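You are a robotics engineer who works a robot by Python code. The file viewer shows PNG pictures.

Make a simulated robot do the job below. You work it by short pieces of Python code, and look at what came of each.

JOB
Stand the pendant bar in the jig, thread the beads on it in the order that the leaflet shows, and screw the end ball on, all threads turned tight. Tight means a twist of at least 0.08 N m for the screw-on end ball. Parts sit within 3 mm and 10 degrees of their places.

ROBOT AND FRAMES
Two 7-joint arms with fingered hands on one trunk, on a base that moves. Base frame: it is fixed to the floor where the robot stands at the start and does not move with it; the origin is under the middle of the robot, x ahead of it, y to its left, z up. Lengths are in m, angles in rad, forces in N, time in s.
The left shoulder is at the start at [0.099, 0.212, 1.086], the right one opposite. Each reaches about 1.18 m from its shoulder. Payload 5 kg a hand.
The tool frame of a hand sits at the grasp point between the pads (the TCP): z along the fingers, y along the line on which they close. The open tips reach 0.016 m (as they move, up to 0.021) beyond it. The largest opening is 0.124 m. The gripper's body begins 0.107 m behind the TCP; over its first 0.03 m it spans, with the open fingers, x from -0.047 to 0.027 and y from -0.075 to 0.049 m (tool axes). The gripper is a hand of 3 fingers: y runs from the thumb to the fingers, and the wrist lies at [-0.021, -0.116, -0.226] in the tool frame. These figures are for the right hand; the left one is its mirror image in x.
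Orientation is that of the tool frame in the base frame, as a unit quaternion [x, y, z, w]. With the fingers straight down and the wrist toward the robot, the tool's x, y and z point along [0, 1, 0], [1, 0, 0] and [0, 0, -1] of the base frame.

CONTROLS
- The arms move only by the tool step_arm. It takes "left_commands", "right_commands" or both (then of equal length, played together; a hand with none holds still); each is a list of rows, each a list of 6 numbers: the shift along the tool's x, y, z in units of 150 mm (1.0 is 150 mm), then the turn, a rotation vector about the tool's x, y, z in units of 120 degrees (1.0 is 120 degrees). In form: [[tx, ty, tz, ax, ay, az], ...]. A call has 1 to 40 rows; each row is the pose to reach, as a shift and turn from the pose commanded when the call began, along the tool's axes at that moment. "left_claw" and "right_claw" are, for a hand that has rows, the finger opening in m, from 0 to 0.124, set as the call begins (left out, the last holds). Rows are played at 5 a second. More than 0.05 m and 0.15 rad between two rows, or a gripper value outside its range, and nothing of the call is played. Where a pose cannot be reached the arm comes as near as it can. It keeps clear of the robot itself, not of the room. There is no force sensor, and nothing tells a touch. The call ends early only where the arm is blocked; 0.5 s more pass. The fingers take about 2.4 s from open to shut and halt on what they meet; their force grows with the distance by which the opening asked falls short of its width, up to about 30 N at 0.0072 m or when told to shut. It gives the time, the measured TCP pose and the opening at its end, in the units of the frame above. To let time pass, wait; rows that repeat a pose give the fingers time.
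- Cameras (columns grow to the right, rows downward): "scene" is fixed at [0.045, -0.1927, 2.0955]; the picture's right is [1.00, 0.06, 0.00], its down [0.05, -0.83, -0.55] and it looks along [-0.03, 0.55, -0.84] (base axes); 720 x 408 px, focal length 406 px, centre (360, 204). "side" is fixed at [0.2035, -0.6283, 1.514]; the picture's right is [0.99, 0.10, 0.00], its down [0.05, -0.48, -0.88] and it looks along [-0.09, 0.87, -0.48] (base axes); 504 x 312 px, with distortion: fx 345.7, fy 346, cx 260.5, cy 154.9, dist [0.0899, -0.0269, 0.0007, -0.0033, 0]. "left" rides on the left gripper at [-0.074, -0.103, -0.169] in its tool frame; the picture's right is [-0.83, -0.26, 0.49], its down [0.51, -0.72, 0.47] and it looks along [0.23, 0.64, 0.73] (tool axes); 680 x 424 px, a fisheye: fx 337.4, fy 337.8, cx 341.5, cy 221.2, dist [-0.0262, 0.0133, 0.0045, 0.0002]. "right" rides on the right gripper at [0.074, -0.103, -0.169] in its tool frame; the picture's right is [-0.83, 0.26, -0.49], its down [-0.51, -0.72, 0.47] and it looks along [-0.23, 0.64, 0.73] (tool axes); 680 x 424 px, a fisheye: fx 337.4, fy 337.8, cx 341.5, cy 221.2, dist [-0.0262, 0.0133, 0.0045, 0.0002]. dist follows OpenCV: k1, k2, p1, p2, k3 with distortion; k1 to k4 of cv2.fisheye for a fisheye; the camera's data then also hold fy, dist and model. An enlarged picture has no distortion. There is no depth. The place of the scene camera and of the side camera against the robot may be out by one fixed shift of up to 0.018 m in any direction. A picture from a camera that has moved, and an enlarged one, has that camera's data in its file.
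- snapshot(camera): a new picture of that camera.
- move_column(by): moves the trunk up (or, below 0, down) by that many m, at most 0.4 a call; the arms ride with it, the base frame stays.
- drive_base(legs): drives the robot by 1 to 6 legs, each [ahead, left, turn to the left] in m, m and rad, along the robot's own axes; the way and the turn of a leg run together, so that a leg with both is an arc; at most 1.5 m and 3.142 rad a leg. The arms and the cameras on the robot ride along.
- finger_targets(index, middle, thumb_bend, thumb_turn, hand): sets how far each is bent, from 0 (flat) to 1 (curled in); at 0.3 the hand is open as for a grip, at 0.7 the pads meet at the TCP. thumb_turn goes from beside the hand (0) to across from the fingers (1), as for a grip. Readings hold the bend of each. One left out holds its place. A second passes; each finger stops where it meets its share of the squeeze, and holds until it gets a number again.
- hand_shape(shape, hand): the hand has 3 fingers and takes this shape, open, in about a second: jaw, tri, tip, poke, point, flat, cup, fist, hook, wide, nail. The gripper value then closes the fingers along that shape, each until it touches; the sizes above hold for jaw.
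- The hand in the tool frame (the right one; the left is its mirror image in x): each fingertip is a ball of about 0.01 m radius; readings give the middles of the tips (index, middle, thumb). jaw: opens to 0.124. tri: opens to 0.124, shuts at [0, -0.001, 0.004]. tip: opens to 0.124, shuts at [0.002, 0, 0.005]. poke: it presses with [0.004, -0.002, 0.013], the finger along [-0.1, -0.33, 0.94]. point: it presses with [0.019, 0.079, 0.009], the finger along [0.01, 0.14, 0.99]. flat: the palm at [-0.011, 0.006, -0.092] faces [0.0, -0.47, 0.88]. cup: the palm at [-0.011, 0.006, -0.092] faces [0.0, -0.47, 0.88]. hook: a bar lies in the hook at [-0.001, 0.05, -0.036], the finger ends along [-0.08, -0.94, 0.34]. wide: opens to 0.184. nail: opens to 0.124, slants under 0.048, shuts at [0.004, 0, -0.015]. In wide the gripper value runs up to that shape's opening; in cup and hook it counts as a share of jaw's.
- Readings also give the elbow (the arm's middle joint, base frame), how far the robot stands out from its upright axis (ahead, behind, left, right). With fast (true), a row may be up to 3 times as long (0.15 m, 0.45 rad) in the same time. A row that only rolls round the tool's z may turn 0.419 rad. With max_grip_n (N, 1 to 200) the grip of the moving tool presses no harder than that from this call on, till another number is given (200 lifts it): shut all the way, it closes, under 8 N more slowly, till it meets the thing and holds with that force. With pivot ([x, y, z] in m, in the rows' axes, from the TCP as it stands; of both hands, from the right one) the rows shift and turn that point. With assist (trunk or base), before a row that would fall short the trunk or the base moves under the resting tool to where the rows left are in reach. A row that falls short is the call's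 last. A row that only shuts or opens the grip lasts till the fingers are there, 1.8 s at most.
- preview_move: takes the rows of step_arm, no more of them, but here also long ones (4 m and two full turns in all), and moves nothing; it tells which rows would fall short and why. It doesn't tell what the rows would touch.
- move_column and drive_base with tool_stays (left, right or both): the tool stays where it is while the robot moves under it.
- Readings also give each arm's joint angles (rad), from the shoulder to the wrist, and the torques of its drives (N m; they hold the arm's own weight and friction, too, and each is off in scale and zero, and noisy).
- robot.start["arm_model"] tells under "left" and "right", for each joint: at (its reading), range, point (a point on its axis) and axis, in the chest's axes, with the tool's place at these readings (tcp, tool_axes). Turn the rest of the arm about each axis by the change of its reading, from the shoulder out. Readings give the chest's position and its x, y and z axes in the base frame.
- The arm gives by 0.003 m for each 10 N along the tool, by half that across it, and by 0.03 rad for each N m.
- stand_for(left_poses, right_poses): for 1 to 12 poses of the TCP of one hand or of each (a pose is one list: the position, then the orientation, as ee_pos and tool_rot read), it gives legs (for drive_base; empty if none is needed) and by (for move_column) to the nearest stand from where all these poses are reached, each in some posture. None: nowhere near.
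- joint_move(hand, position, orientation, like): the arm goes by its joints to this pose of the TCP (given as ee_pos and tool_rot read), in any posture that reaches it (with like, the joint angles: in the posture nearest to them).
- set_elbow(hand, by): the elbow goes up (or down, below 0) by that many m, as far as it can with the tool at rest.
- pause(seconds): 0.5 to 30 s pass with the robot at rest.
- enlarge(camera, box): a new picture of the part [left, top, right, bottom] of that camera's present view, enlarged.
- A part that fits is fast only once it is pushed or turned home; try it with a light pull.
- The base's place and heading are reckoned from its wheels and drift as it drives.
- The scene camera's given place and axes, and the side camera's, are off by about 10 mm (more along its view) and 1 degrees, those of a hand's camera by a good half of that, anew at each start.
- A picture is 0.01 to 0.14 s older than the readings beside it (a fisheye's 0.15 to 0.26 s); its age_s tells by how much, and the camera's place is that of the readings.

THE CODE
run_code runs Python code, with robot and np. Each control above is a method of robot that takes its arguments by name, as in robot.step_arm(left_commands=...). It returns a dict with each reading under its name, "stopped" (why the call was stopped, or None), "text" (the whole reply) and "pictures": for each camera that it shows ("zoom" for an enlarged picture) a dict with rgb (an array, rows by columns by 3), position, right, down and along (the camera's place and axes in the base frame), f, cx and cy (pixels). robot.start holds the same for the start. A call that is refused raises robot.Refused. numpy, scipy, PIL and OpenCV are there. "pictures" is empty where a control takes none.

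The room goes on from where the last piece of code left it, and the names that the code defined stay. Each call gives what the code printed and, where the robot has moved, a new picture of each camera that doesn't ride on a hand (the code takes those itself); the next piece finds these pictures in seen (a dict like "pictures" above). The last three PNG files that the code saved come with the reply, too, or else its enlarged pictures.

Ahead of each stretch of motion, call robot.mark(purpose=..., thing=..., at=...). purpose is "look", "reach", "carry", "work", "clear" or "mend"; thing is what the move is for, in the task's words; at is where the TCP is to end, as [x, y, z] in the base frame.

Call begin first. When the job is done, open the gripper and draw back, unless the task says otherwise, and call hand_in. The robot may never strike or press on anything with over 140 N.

Request:
begin()

```text
The code runs in /workdir/runs/start0.
clock: 0.0
left_ee_pos: [0.4225, 0.4828, 1.0615]
left_tool_rot: [0.708, 0.707, 0.0, 0.0]
left_finger_gap: 0.1236
left_shape: jaw
left_bend: [0.3, 0.3, 0.3, 0.97]
left_fingertips: [[-0.0091, 0.0708, 0.0041], [0.0159, 0.0724, 0.0052], [-0.0011, -0.0715, 0.0017]]
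left_joint angles: [0.316, 1.211, 1.196, 2.377, 1.574, -1.857, 0.487]
left_joint torques: [4.09, 25.91, 7.13, -3.24, -0.48, 1.44, 0.59]
left_elbow: [0.0704, 0.6707, 0.953]
right_ee_pos: [0.6004, 0.0069, 1.0309]
right_tool_rot: [0.707, 0.707, 0.0, 0.0]
right_finger_gap: 0.1237
right_shape: jaw
right_bend: [0.3, 0.3, 0.3, 0.97]
right_fingertips: [[0.0095, 0.0709, 0.0033], [-0.0162, 0.0725, 0.0052], [0.0003, -0.0718, 0.0026]]
right_joint angles: [2.135, 0.508, -1.065, 2.243, 1.124, -2.011, 1.475]
right_joint torques: [28.92, -3.07, 10.06, -3.58, -0.88, 0.55, -0.08]
right_elbow: [0.5334, -0.4154, 1.0727]
trunk travel left (down, up): [-0.275, 0.288]
robot x, y, heading: [-0.0001, 0.0019, 0.002]
stands out: [0.697, 0.297, 0.755, 0.505]
chest position: [0.0832, -0.0001, 1.0985]
chest axes: [[0.8074, 0.0, -0.59], [0.0, 1.0, 0.0], [0.59, 0.0, 0.8074]]
at 0 s; pictures: scene, side
```

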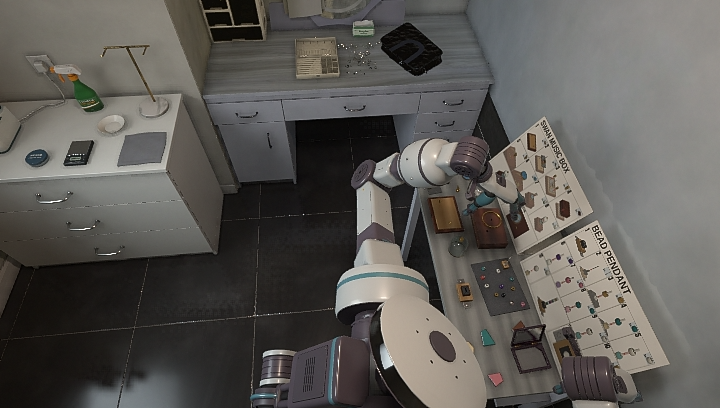

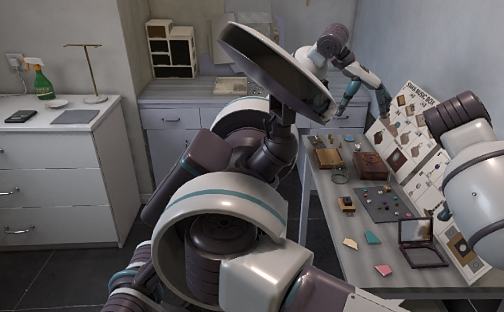

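```python
from PIL import Image
import cv2
def save(p, name):
    Image.fromarray(p['rgb']).save(name)
print(robot.start.keys())
for k,p in robot.start['pictures'].items():
    print(k, {a:b for a,b in p.items() if a!='rgb'})
r=robot.enlarge(camera='scene', box=[515,215,675,385]); save(r['pictures']['zoom'],'a.png'); print(r['text'])
r=robot.enlarge(camera='scene', box=[440,245,550,325]); save(r['pictures']['zoom'],'b.png'); print(r['text'])
r=robot.enlarge(camera='side', box=[330,170,430,240]); save(r['pictures']['zoom'],'c.png'); print(r['text'])
print({a:b for a,b in r['pictures']['zoom'].items() if a!='rgb'})
```

```text
dict_keys(['stopped', 'text', 'clock', 'left_ee_pos', 'left_tool_rot', 'left_finger_gap', 'left_shape', 'left_bend', 'left_fingertips', 'left_joint angles', 'left_joint torques', 'left_elbow', 'right_ee_pos', 'right_tool_rot', 'right_finger_gap', 'right_shape', 'right_bend', 'right_fingertips', 'right_joint angles', 'right_joint torques', 'right_elbow', 'trunk travel left (down, up)', 'robot x, y, heading', 'stands out', 'chest position', 'chest axes', 'pictures', 'arm_model'])
scene {'position': array([ 0.045 , -0.1927,  2.0955]), 'right': array([0.9981, 0.0617, 0.    ]), 'down': array([ 0.0515, -0.8336, -0.55  ]), 'along': array([-0.0339,  0.549 , -0.8351]), 'f': 405.8, 'cx': 360.0, 'cy': 204.0, 'age_s': 0.033}
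right {'position': array([0.4977, 0.0795, 1.1988]), 'right': array([ 0.263 , -0.8299,  0.492 ]), 'down': array([-0.7217, -0.5076, -0.4705]), 'along': array([ 0.6403, -0.2314, -0.7325]), 'f': 337.4, 'cx': 341.5, 'cy': 221.2, 'fy': 337.8, 'dist': array([-0.0262,  0.0133,  0.0045,  0.0002]), 'model': 'fisheye', 'age_s': 0.238}
left {'position': array([0.3173, 0.4095, 1.2302]), 'right': array([-0.2619, -0.8305, -0.4916]), 'down': array([-0.7215,  0.5068, -0.4718]), 'along': array([ 0.641 ,  0.2311, -0.7319]), 'f': 337.4, 'cx': 341.5, 'cy': 221.2, 'fy': 337.8, 'dist': array([-0.0262,  0.0133,  0.0045,  0.0002]), 'model': 'fisheye', 'age_s': 0.195}
side {'position': array([ 0.2035, -0.6283,  1.514 ]), 'right': array([0.9949, 0.1013, 0.    ]), 'down': array([ 0.0488, -0.4791, -0.8764]), 'along': array([-0.0888,  0.8719, -0.4816]), 'f': 345.7, 'cx': 260.5, 'cy': 154.9, 'fy': 346.0, 'dist': array([ 0.0899, -0.0269,  0.0007, -0.0033,  0.    ]), 'model': 'radial', 'age_s': 0.046}
2.40 times; it has an f, cx and cy of its own
5.10 times; it has an f, cx and cy of its own
4.49 times; it has an f, cx and cy of its own
{'position': array([ 0.2035, -0.6283,  1.514 ]), 'right': array([0.9949, 0.1013, 0.    ]), 'down': array([ 0.0488, -0.4791, -0.8764]), 'along': array([-0.0888,  0.8719, -0.4816]), 'f': 1553.1, 'cx': -278.5, 'cy': -66.5, 'age_s': 0.046}
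at 0 s; pictures: a.png, b.png, c.png
```

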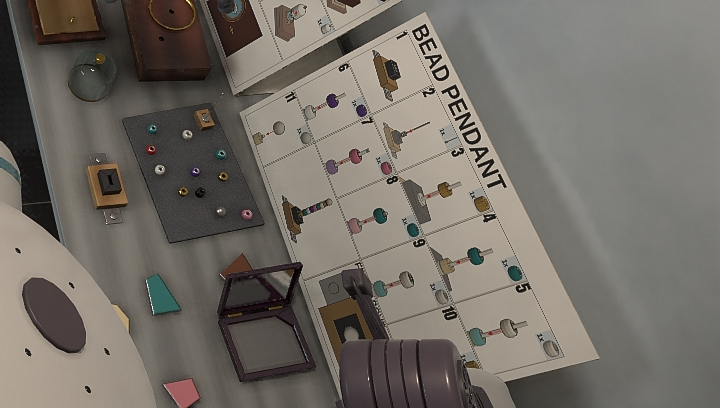

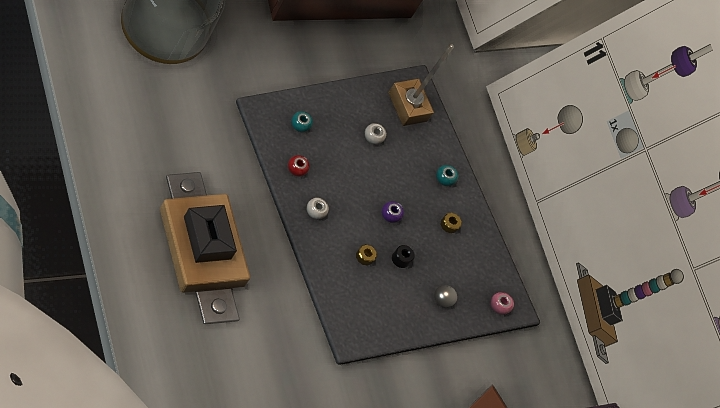

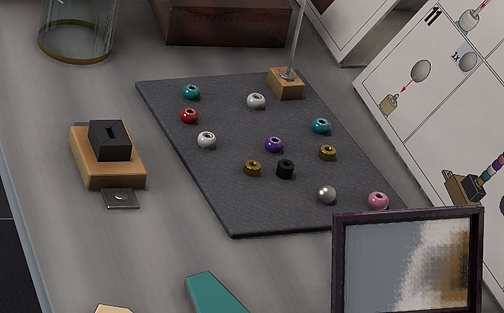

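```python
r=robot.snapshot(camera='right'); save(r['pictures']['right'],'a.png')
r=robot.snapshot(camera='left'); save(r['pictures']['left'],'b.png')
r=robot.enlarge(camera='scene', box=[520,220,630,300]); 
Image.fromarray(r['pictures']['zoom']['rgb']).rotate(65,expand=True,resample=Image.BICUBIC).save('c.png')
```

```text
at 0 s; pictures: a.png, b.png, c.png
```

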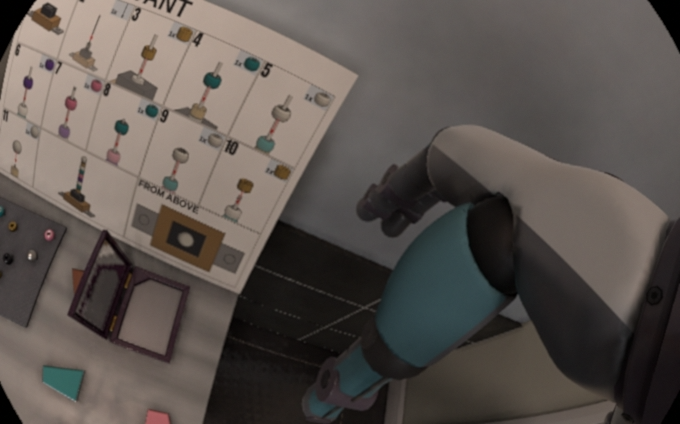

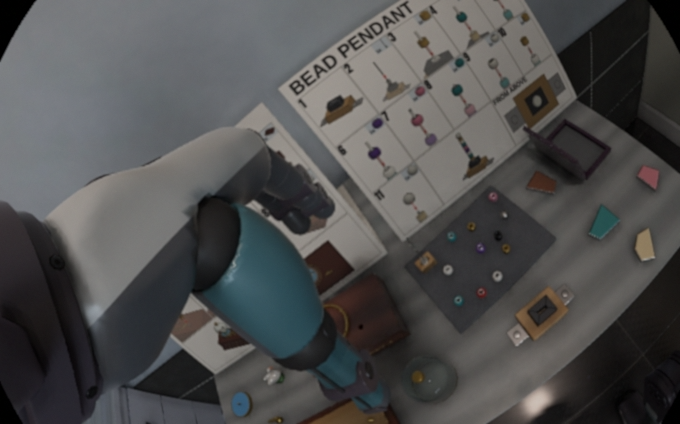

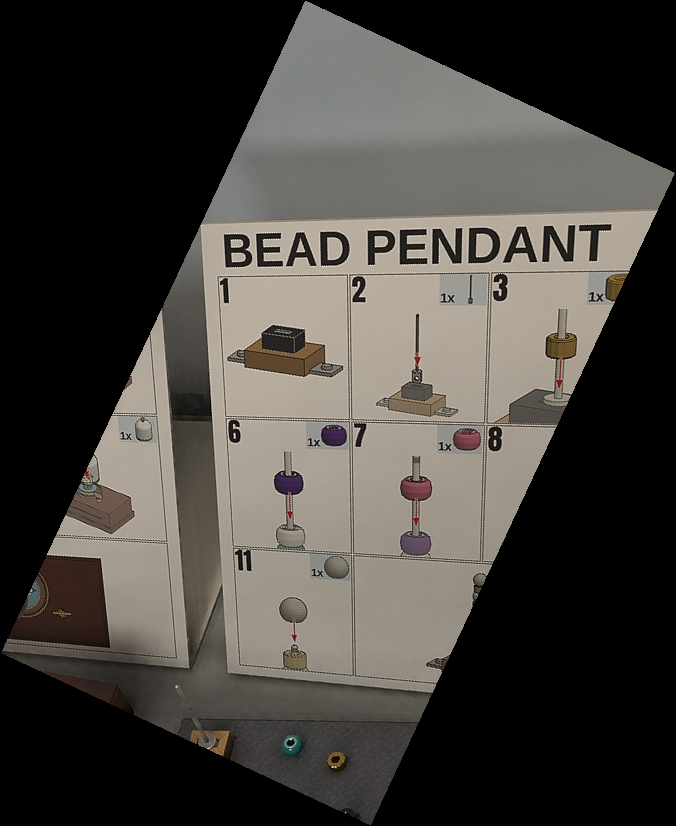

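```python
def zoom(cam, box, name=None, rot=0, up=1):
    r=robot.enlarge(camera=cam, box=[int(b) for b in box]); p=r['pictures']['zoom']
    if name:
        im=Image.fromarray(p['rgb'])
        if up!=1: im=im.resize((int(im.width*up),int(im.height*up)),Image.BICUBIC)
        if rot: im=im.rotate(rot,expand=True,resample=Image.BICUBIC)
        im.save(name)
    return p
p=zoom('right',[0,0,340,230],'a.png',up=1.6)
p=zoom('scene',[560,260,670,370],'b.png',rot=65,up=1.5)
p=zoom('scene',[525,255,625,335],'c.png',rot=65,up=1.5)
```

```text
at 0 s; pictures: a.png, b.png, c.png
```

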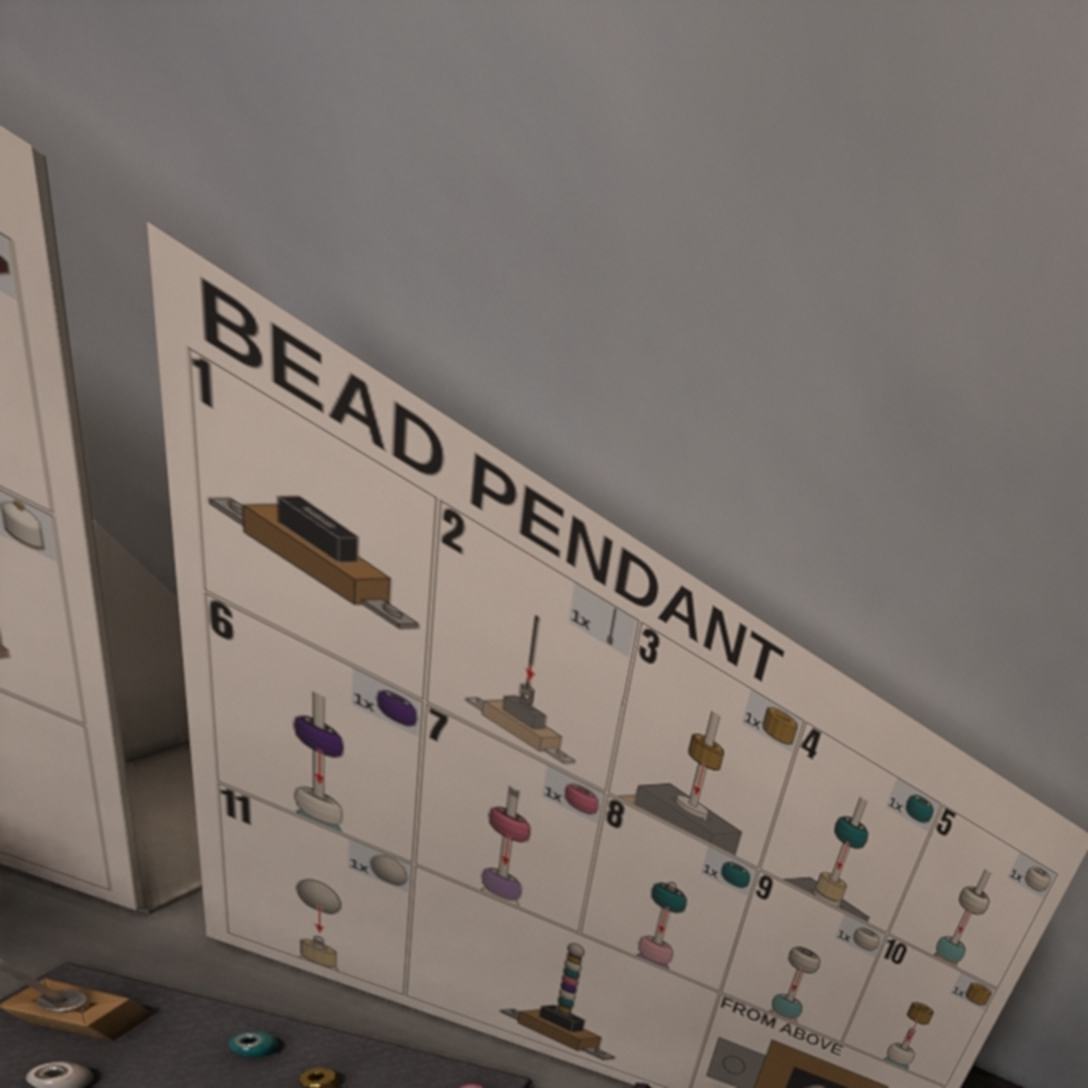

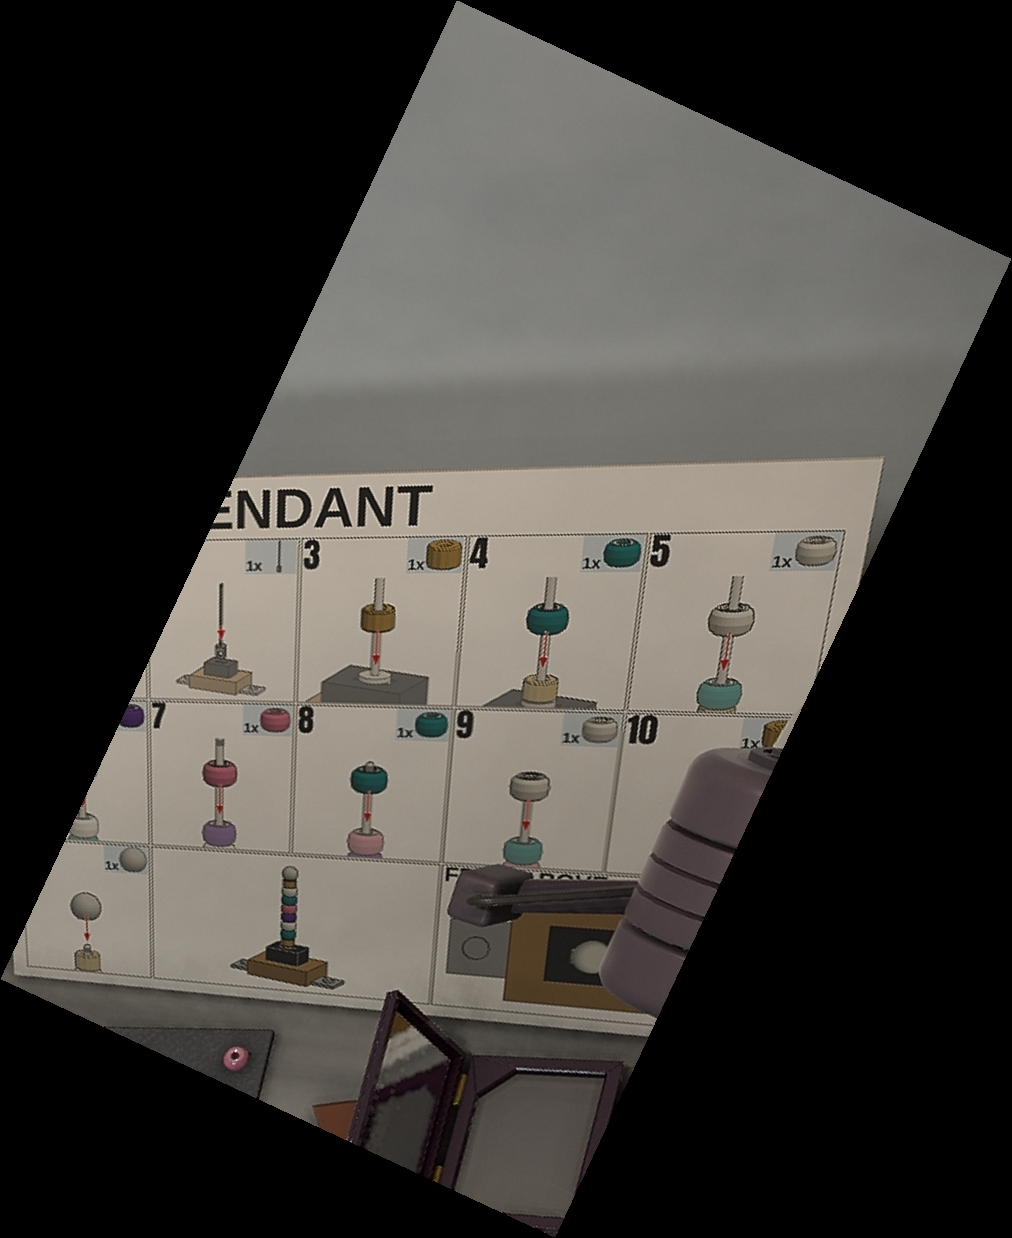

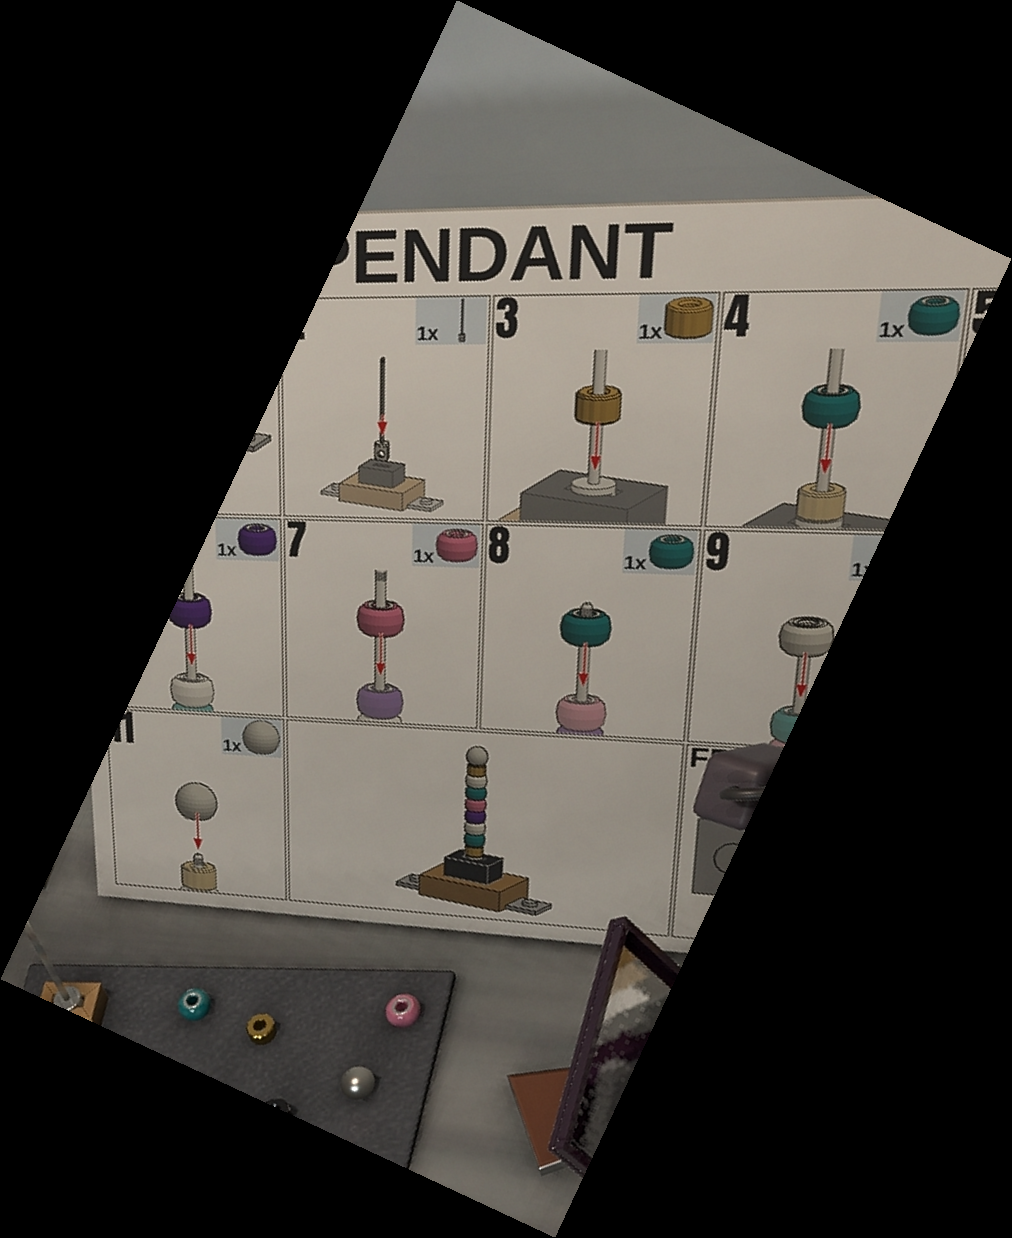

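```python
Z={}
Z['s1']=zoom('scene',[445,265,515,315],'a.png',up=1.8)
Z['s2']=zoom('scene',[470,245,540,320],'b.png',up=1.8)
Z['d1']=zoom('side',[360,160,420,225],'c.png',up=2.5)
for k in Z: print(k,Z[k]['rgb'].shape,Z[k]['f'],Z[k]['cx'],Z[k]['cy'])
```

```text
s1 (408, 720, 3) 3311.2 -619.2 -497.8
s2 (408, 720, 3) 2207.5 -428.8 -223.0
d1 (313, 504, 3) 1677.1 -369.5 -24.3
at 0 s; pictures: a.png, b.png, c.png
```

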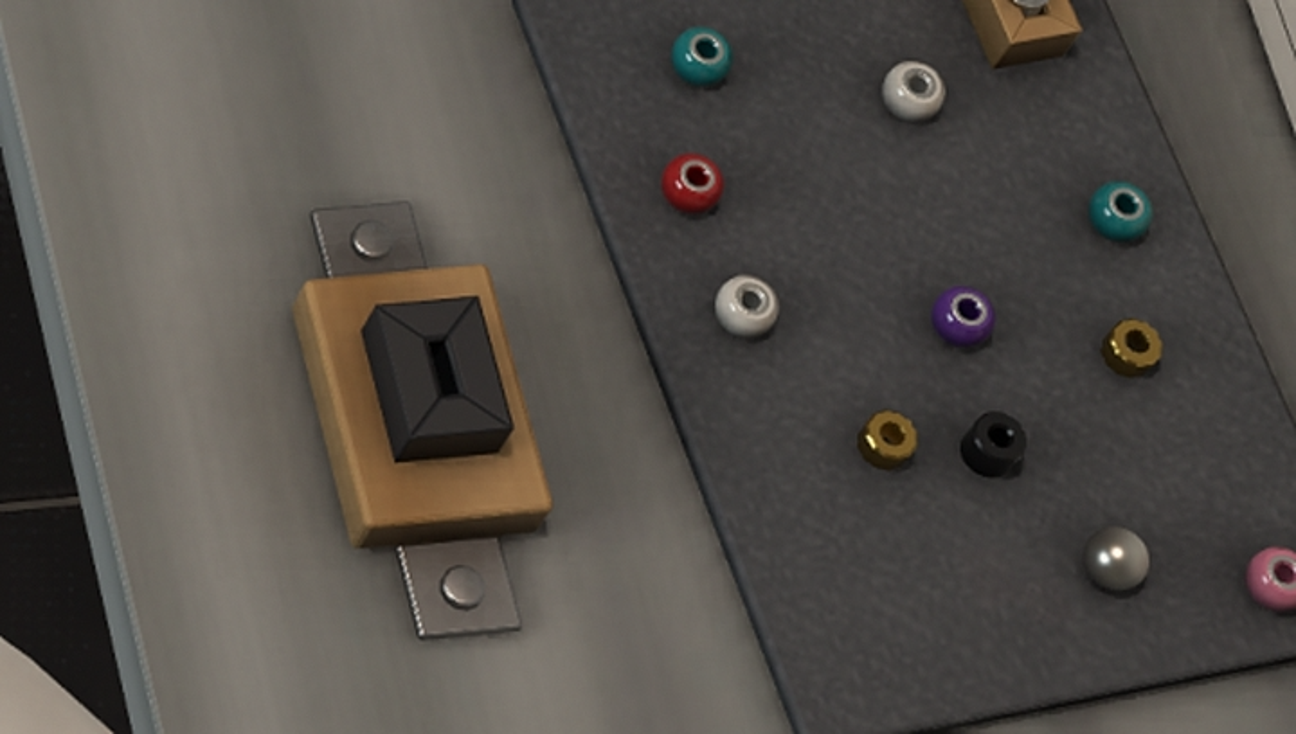

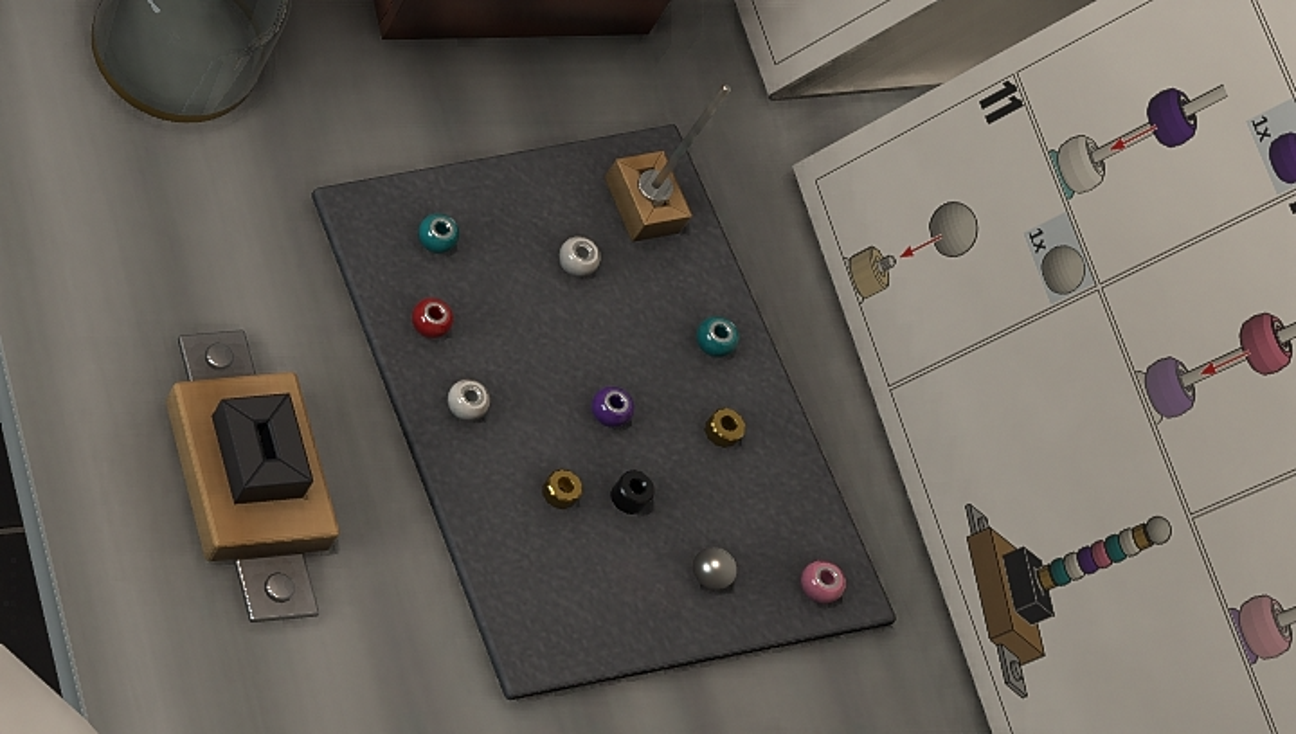

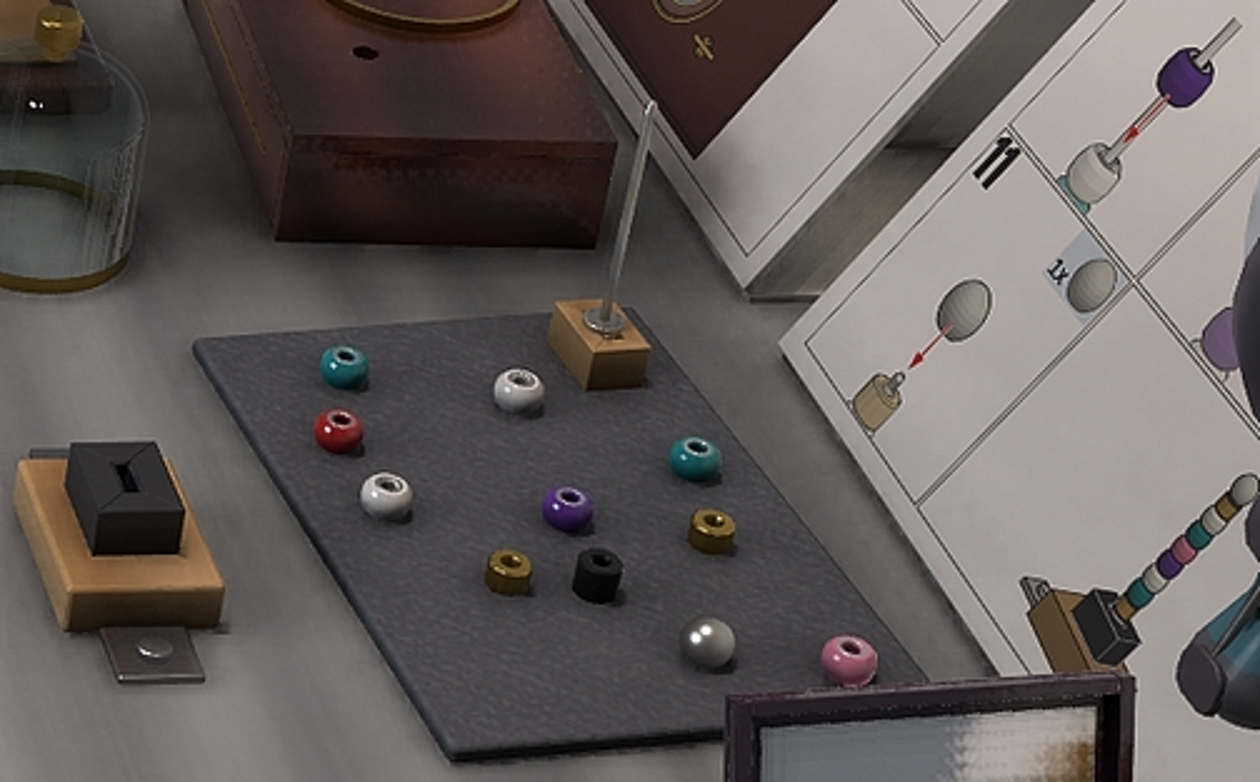

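```python
Z['l1']=zoom('left',[400,180,590,355],'a.png',up=1.8)
Z['r1']=zoom('right',[0,170,110,330],'b.png',up=1.8)
Z['l2']=zoom('left',[395,225,465,295],'c.png',up=1.5)
for k in Z: print(k,Z[k]['rgb'].shape,{a:b for a,b in Z[k].items() if a!='rgb'})
```

```text
s1 (408, 720, 3) {'position': array([ 0.045 , -0.1927,  2.0955]), 'right': array([0.9981, 0.0617, 0.    ]), 'down': array([ 0.0515, -0.8336, -0.55  ]), 'along': array([-0.0339,  0.549 , -0.8351]), 'f': 3311.2, 'cx': -619.2, 'cy': -497.8, 'age_s': 0.033}
s2 (408, 720, 3) {'position': array([ 0.045 , -0.1927,  2.0955]), 'right': array([0.9981, 0.0617, 0.    ]), 'down': array([ 0.0515, -0.8336, -0.55  ]), 'along': array([-0.0339,  0.549 , -0.8351]), 'f': 2207.5, 'cx': -428.8, 'cy': -223.0, 'age_s': 0.033}
d1 (313, 504, 3) {'position': array([ 0.2035, -0.6283,  1.514 ]), 'right': array([0.9949, 0.1013, 0.    ]), 'down': array([ 0.0488, -0.4791, -0.8764]), 'along': array([-0.0888,  0.8719, -0.4816]), 'f': 1677.1, 'cx': -369.5, 'cy': -24.3, 'age_s': 0.046}
l1 (680, 680, 3) {'position': array([0.3173, 0.4095, 1.2302]), 'right': array([-0.2619, -0.8305, -0.4916]), 'down': array([-0.7215,  0.5068, -0.4718]), 'along': array([ 0.641 ,  0.2311, -0.7319]), 'f': 833.1, 'cx': -146.8, 'cy': 181.5, 'age_s': 0.195}
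r1 (680, 680, 3) {'position': array([0.4977, 0.0795, 1.1988]), 'right': array([ 0.263 , -0.8299,  0.492 ]), 'down': array([-0.7217, -0.5076, -0.4705]), 'along': array([ 0.6403, -0.2314, -0.7325]), 'f': 754.6, 'cx': 1307.6, 'cy': 225.0, 'age_s': 0.238}
l2 (680, 680, 3) {'position': array([0.3173, 0.4095, 1.2302]), 'right': array([-0.2619, -0.8305, -0.4916]), 'down': array([-0.7215,  0.5068, -0.4718]), 'along': array([ 0.641 ,  0.2311, -0.7319]), 'f': 2536.7, 'cx': -360.0, 'cy': 29.3, 'age_s': 0.195}
at 0 s; pictures: a.png, b.png, c.png
```

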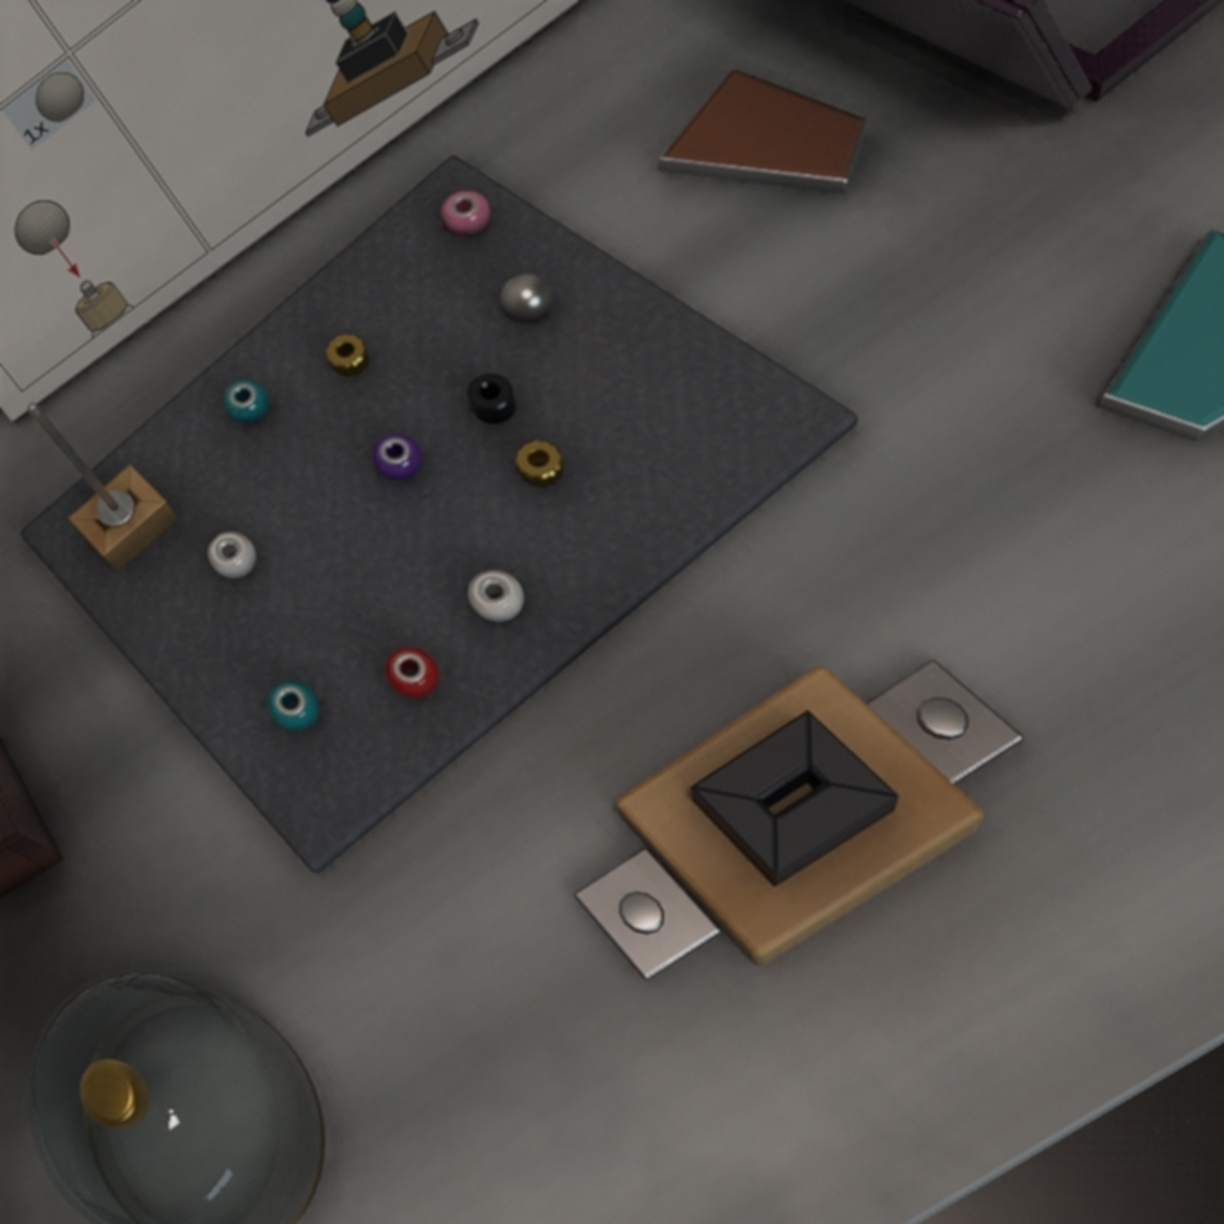

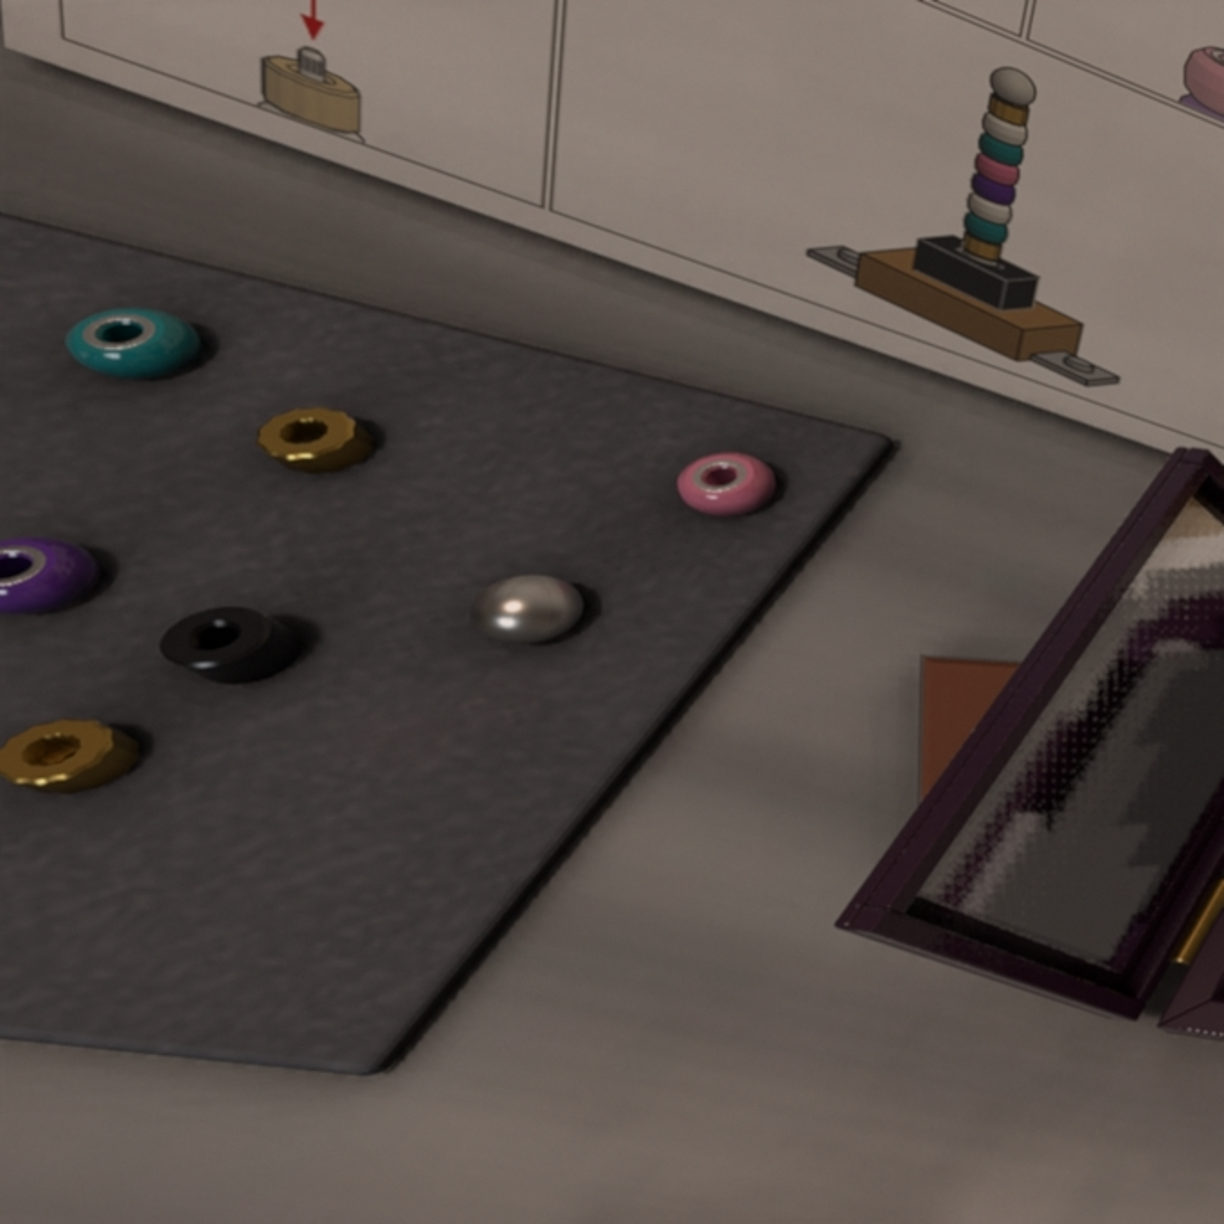

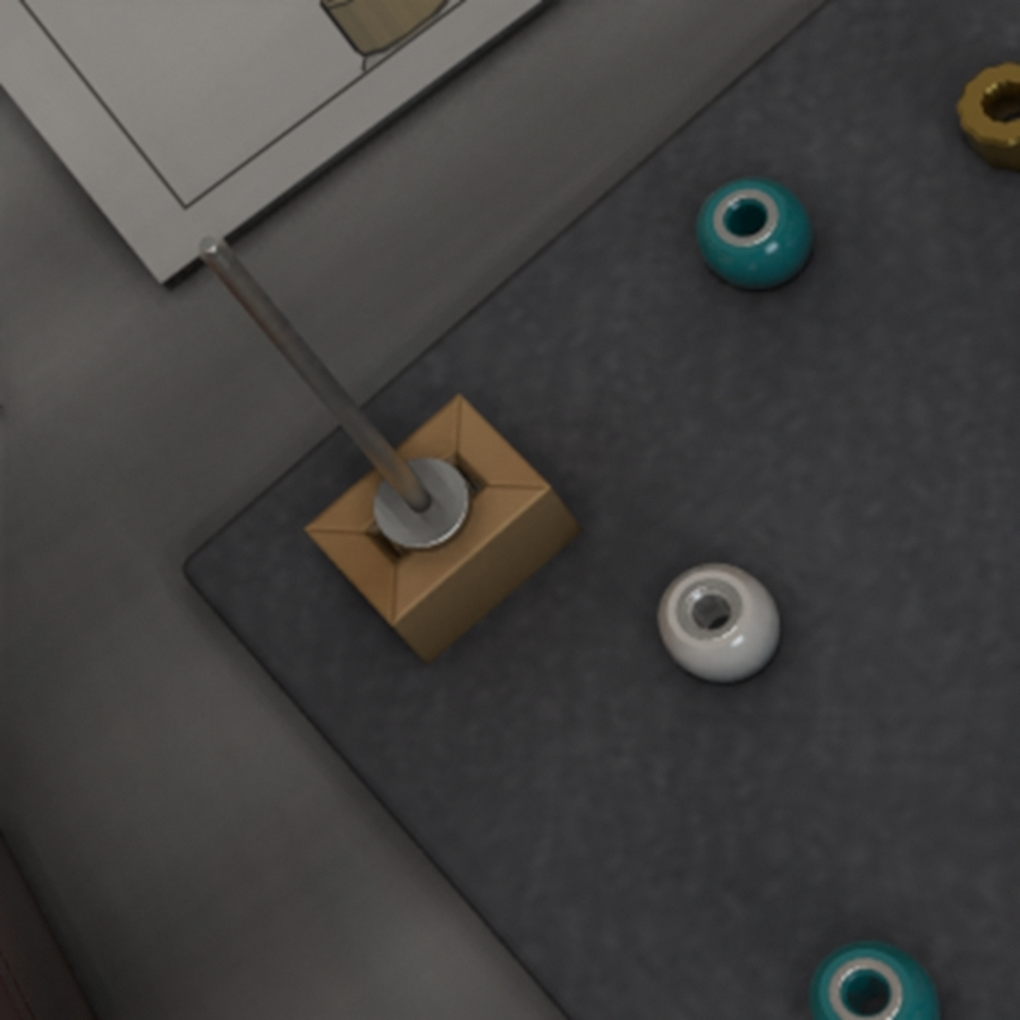

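```python
from scipy.spatial.transform import Rotation as Rot
from scipy.optimize import least_squares
np.set_printoptions(precision=4,suppress=True,linewidth=160)
obs0={
's2':(1.8,dict(tealA=(442,228),red=(436,313),whiteA=(472,396),whiteB=(583,252),tealB=(722,332),purple=(617,402),goldA=(729,423),goldB=(565,485),black=(638,485),pink=(827,577),ball=(715,568),tip=(726,88),slot=(266,440),m1=(314,190),m2=(675,125),m3=(894,620),m4=(509,694),j1=(223,398),j2=(290,393),j3=(313,481),j4=(243,487),sc1=(219,355),sc2=(279,586),collar=(655,185))),
'd1':(2.5,dict(tealA=(346,356),red=(341,418),whiteA=(389,485),whiteB=(521,378),tealB=(698,447),purple=(569,497),goldA=(714,518),goldB=(510,560),black=(600,559),pink=(851,648),ball=(708,643),tip=(652,103),slot=(124,477),m1=(194,342),m2=(633,308),m4=(450,753),j1=(70,443),j2=(157,442),j3=(184,510),j4=(93,512),sc2=(155,648),collar=(604,319))),
'l1':(1.8,dict(tealA=(290,701),red=(410,667),whiteA=(494,591),whiteB=(229,550),tealB=(242,395),purple=(395,450),goldA=(345,349),goldB=(539,459),black=(489,389),pink=(464,206),ball=(526,297),tip=(34,409),slot=(790,793),m1=(316,870),m2=(21,533),m3=(453,155),m4=(857,417),j1=(775,868),j2=(692,791),j3=(808,711),j4=(897,795),sc1=(641,912),sc2=(943,717),collar=(114,508))),
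'r1':(1.8,dict(tealB=(119,330),goldA=(305,431),goldB=(52,749),black=(214,636),pink=(720,475),ball=(529,609),purple=(12,570),m3=(890,437),m4=(374,1072)))}
def camR(p): return np.array([p['right'],p['down'],p['along']]).T
def ray(p,uv,s=1):
    d=camR(p)@np.array([(uv[0]/s-p['cx'])/p['f'],(uv[1]/s-p['cy'])/p['f'],1]); return np.array(p['position']),d/np.linalg.norm(d)
def tri(rays):
    A=np.zeros((3,3));b=np.zeros(3)
    for o,d in rays:
        M=np.eye(3)-np.outer(d,d);A+=M;b+=M@o
    return np.linalg.solve(A,b)
names=sorted({n for k in obs0 for n in obs0[k][1]})
P0={n:tri([ray(Z[k],obs0[k][1][n],obs0[k][0]) for k in obs0 if n in obs0[k][1]]) for n in names}
keys=list(obs0)
def res(x):
    r=[]
    for i,k in enumerate(keys):
        c=x[6*i:6*i+6]; p=Z[k]; R=camR(p)@Rot.from_rotvec(c[3:]).as_matrix(); o=p['position']+c[:3]
        sp,sr=(0.012,0.012) if k[0] in 'sd' else (0.0035,0.006)
        r+=list(c[:3]/sp)+list(c[3:]/sr)
        s=obs0[k][0]
        for n,uv in obs0[k][1].items():
            j=names.index(n); X=x[24+3*j:27+3*j]; q=R.T@(X-o)
            r+=[(q[0]/q[2]*p['f']+p['cx']-uv[0]/s)/1.0,(q[1]/q[2]*p['f']+p['cy']-uv[1]/s)/1.0]
    return np.array(r)
x0=np.concatenate([np.zeros(24)]+[P0[n] for n in names])
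s=least_squares(res,x0,loss='soft_l1')
print(s.cost, s.x[:24].reshape(4,6))
P1={n:s.x[24+3*j:27+3*j] for j,n in enumerate(names)}
for n in names: print(n,P0[n],P1[n])
print(robot.start['arm_model']['left'])
```

```text
15.749644771888692 [[-0.0075 -0.001  -0.0056  0.0054  0.0258  0.0051]
 [ 0.0021  0.0003  0.002  -0.0206 -0.0064 -0.0067]
 [-0.0015 -0.0007  0.0033 -0.0017  0.0055  0.0044]
 [ 0.002   0.0007 -0.0027  0.0021  0.0003 -0.0025]]
ball [0.5414 0.3089 0.7936] [0.5502 0.308  0.7821]
black [0.5174 0.3345 0.8   ] [0.5261 0.3341 0.7881]
collar [0.5324 0.4421 0.8147] [0.5489 0.4473 0.7915]
goldA [0.5531 0.3596 0.7979] [0.5632 0.3601 0.7846]
goldB [0.4939 0.335  0.7967] [0.5022 0.3347 0.7848]
j1 [0.3727 0.3524 0.8191] [0.382  0.3524 0.8021]
j2 [0.3955 0.3563 0.8184] [0.4049 0.3564 0.801 ]
j3 [0.4003 0.3256 0.8177] [0.4096 0.3246 0.8017]
j4 [0.3767 0.3224 0.8172] [0.3858 0.3213 0.8015]
m1 [0.418  0.4421 0.7974] [0.4305 0.4473 0.7736]
m2 [0.5491 0.4735 0.7993] [0.5671 0.4809 0.7735]
m3 [0.6029 0.2975 0.7746] [0.6119 0.295  0.7754]
m4 [0.4683 0.2642 0.7856] [0.4754 0.2621 0.7754]
pink [0.5771 0.3061 0.7974] [0.5868 0.3053 0.7857]
purple [0.5154 0.3651 0.7979] [0.5245 0.3655 0.7848]
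red [0.4527 0.3939 0.8058] [0.4652 0.3962 0.7852]
sc1 [0.3804 0.3837 0.7579] [0.3893 0.3808 0.7746]
sc2 [0.3928 0.2982 0.7908] [0.4016 0.2963 0.7757]
slot [0.386  0.3395 0.8175] [0.3953 0.3392 0.8008]
tealA [0.4583 0.4255 0.8068] [0.4719 0.4298 0.7841]
tealB [0.5559 0.393  0.7988] [0.5663 0.3946 0.785 ]
tip [0.5325 0.4424 0.8887] [0.5486 0.4475 0.8676]
whiteA [0.462  0.3649 0.8035] [0.4741 0.3657 0.7846]
whiteB [0.5064 0.4191 0.8071] [0.5213 0.4229 0.7849]
{'at': [0.31556, 1.21091, 1.19573, 2.37714, 1.57446, -1.85738, 0.48677], 'range': [[-1.15192, 2.96706], [-0.40143, 2.56563], [-2.56563, 2.56563], [0.03491, 2.51327], [-2.86234, 2.86234], [-2.00713, 2.00713], [-3.00197, 3.00197]], 'point': [[0.02, 0.1279, 0.0], [0.02, 0.2117, 0.0], [0.0357, 0.3461, -0.0481], [0.0751, 0.6712, -0.1264], [0.0763, 0.6396, 0.0159], [0.0688, 0.5048, 0.2842], [0.1214, 0.5048, 0.2683]], 'axis': [[0.0, -1.0, 0.0], [0.9506, 0.0, 0.3104], [-0.1093, -0.9359, 0.3348], [0.9909, -0.129, -0.0371], [0.025, 0.4487, -0.8933], [-0.1355, -0.8838, -0.4478], [-0.9571, 0.0, 0.2897]], 'slides': [False, False, False, False, False, False, False], 'tcp': [0.2953, 0.4835, 0.1704], 'tool_axes': [[0.0, 1.0, 0.0], [0.8074, 0.0, 0.5901], [0.5901, 0.0, -0.8074]]}
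at 0 s; pictures: none, as the robot has not moved
```

```python
zoom('side',[325,60,405,130],'a.png',up=2)
zoom('scene',[450,165,540,235],'b.png',up=1.5)
zoom('right',[290,150,450,424],'c.png',up=1.4)
```

```text
at 0 s; pictures: a.png, b.png, c.png
```

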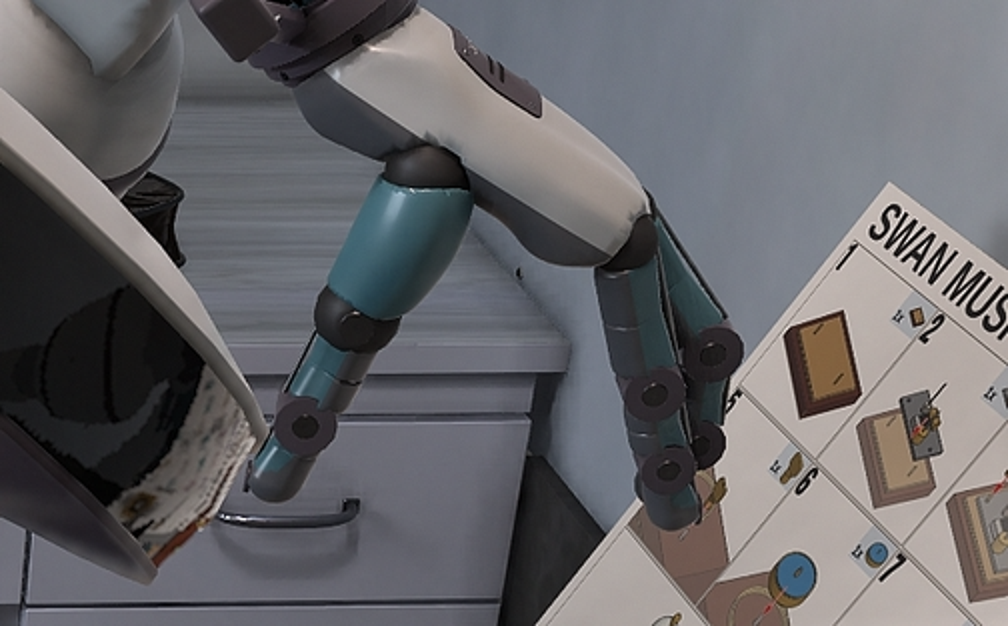

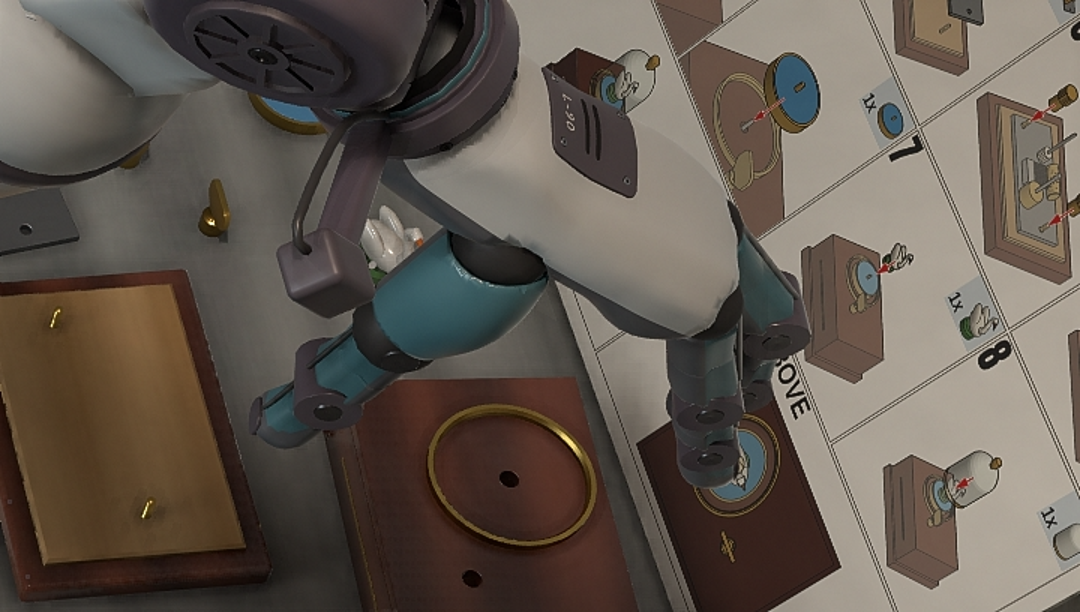

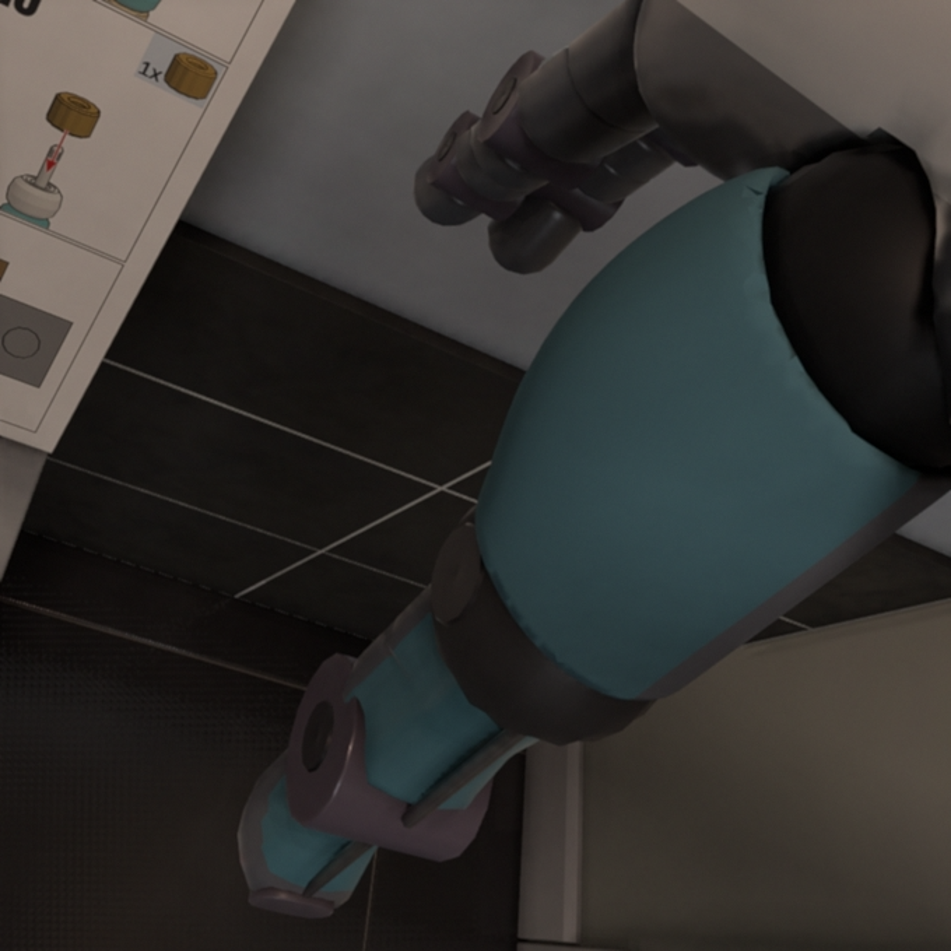

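```python
corr={k:s.x[6*i:6*i+6] for i,k in enumerate(keys)}
corrc={'scene':corr['s2'],'side':corr['d1'],'left':corr['l1'],'right':corr['r1']}
def fix(p,c):
    q=dict(p); R=camR(p)@Rot.from_rotvec(c[3:]).as_matrix()
    q['position']=p['position']+c[:3]; q['right'],q['down'],q['along']=R.T; return q
def onz(r,z):
    o,d=r; return o+d*(z-o[2])/d[2]
def proj(p,X,s=1):
    q=camR(p).T@(np.array(X)-p['position']); return np.array([q[0]/q[2]*p['f']+p['cx'],q[1]/q[2]*p['f']+p['cy']])*s
Z['s3']=zoom('scene',[420,110,680,400],'a.png',up=2)
Z['d3']=zoom('side',[300,70,504,300],'b.png',up=2.8)
Z['l3']=zoom('left',[500,270,585,350],'c.png',up=1.5)
```

```text
at 0 s; pictures: a.png, b.png, c.png
```

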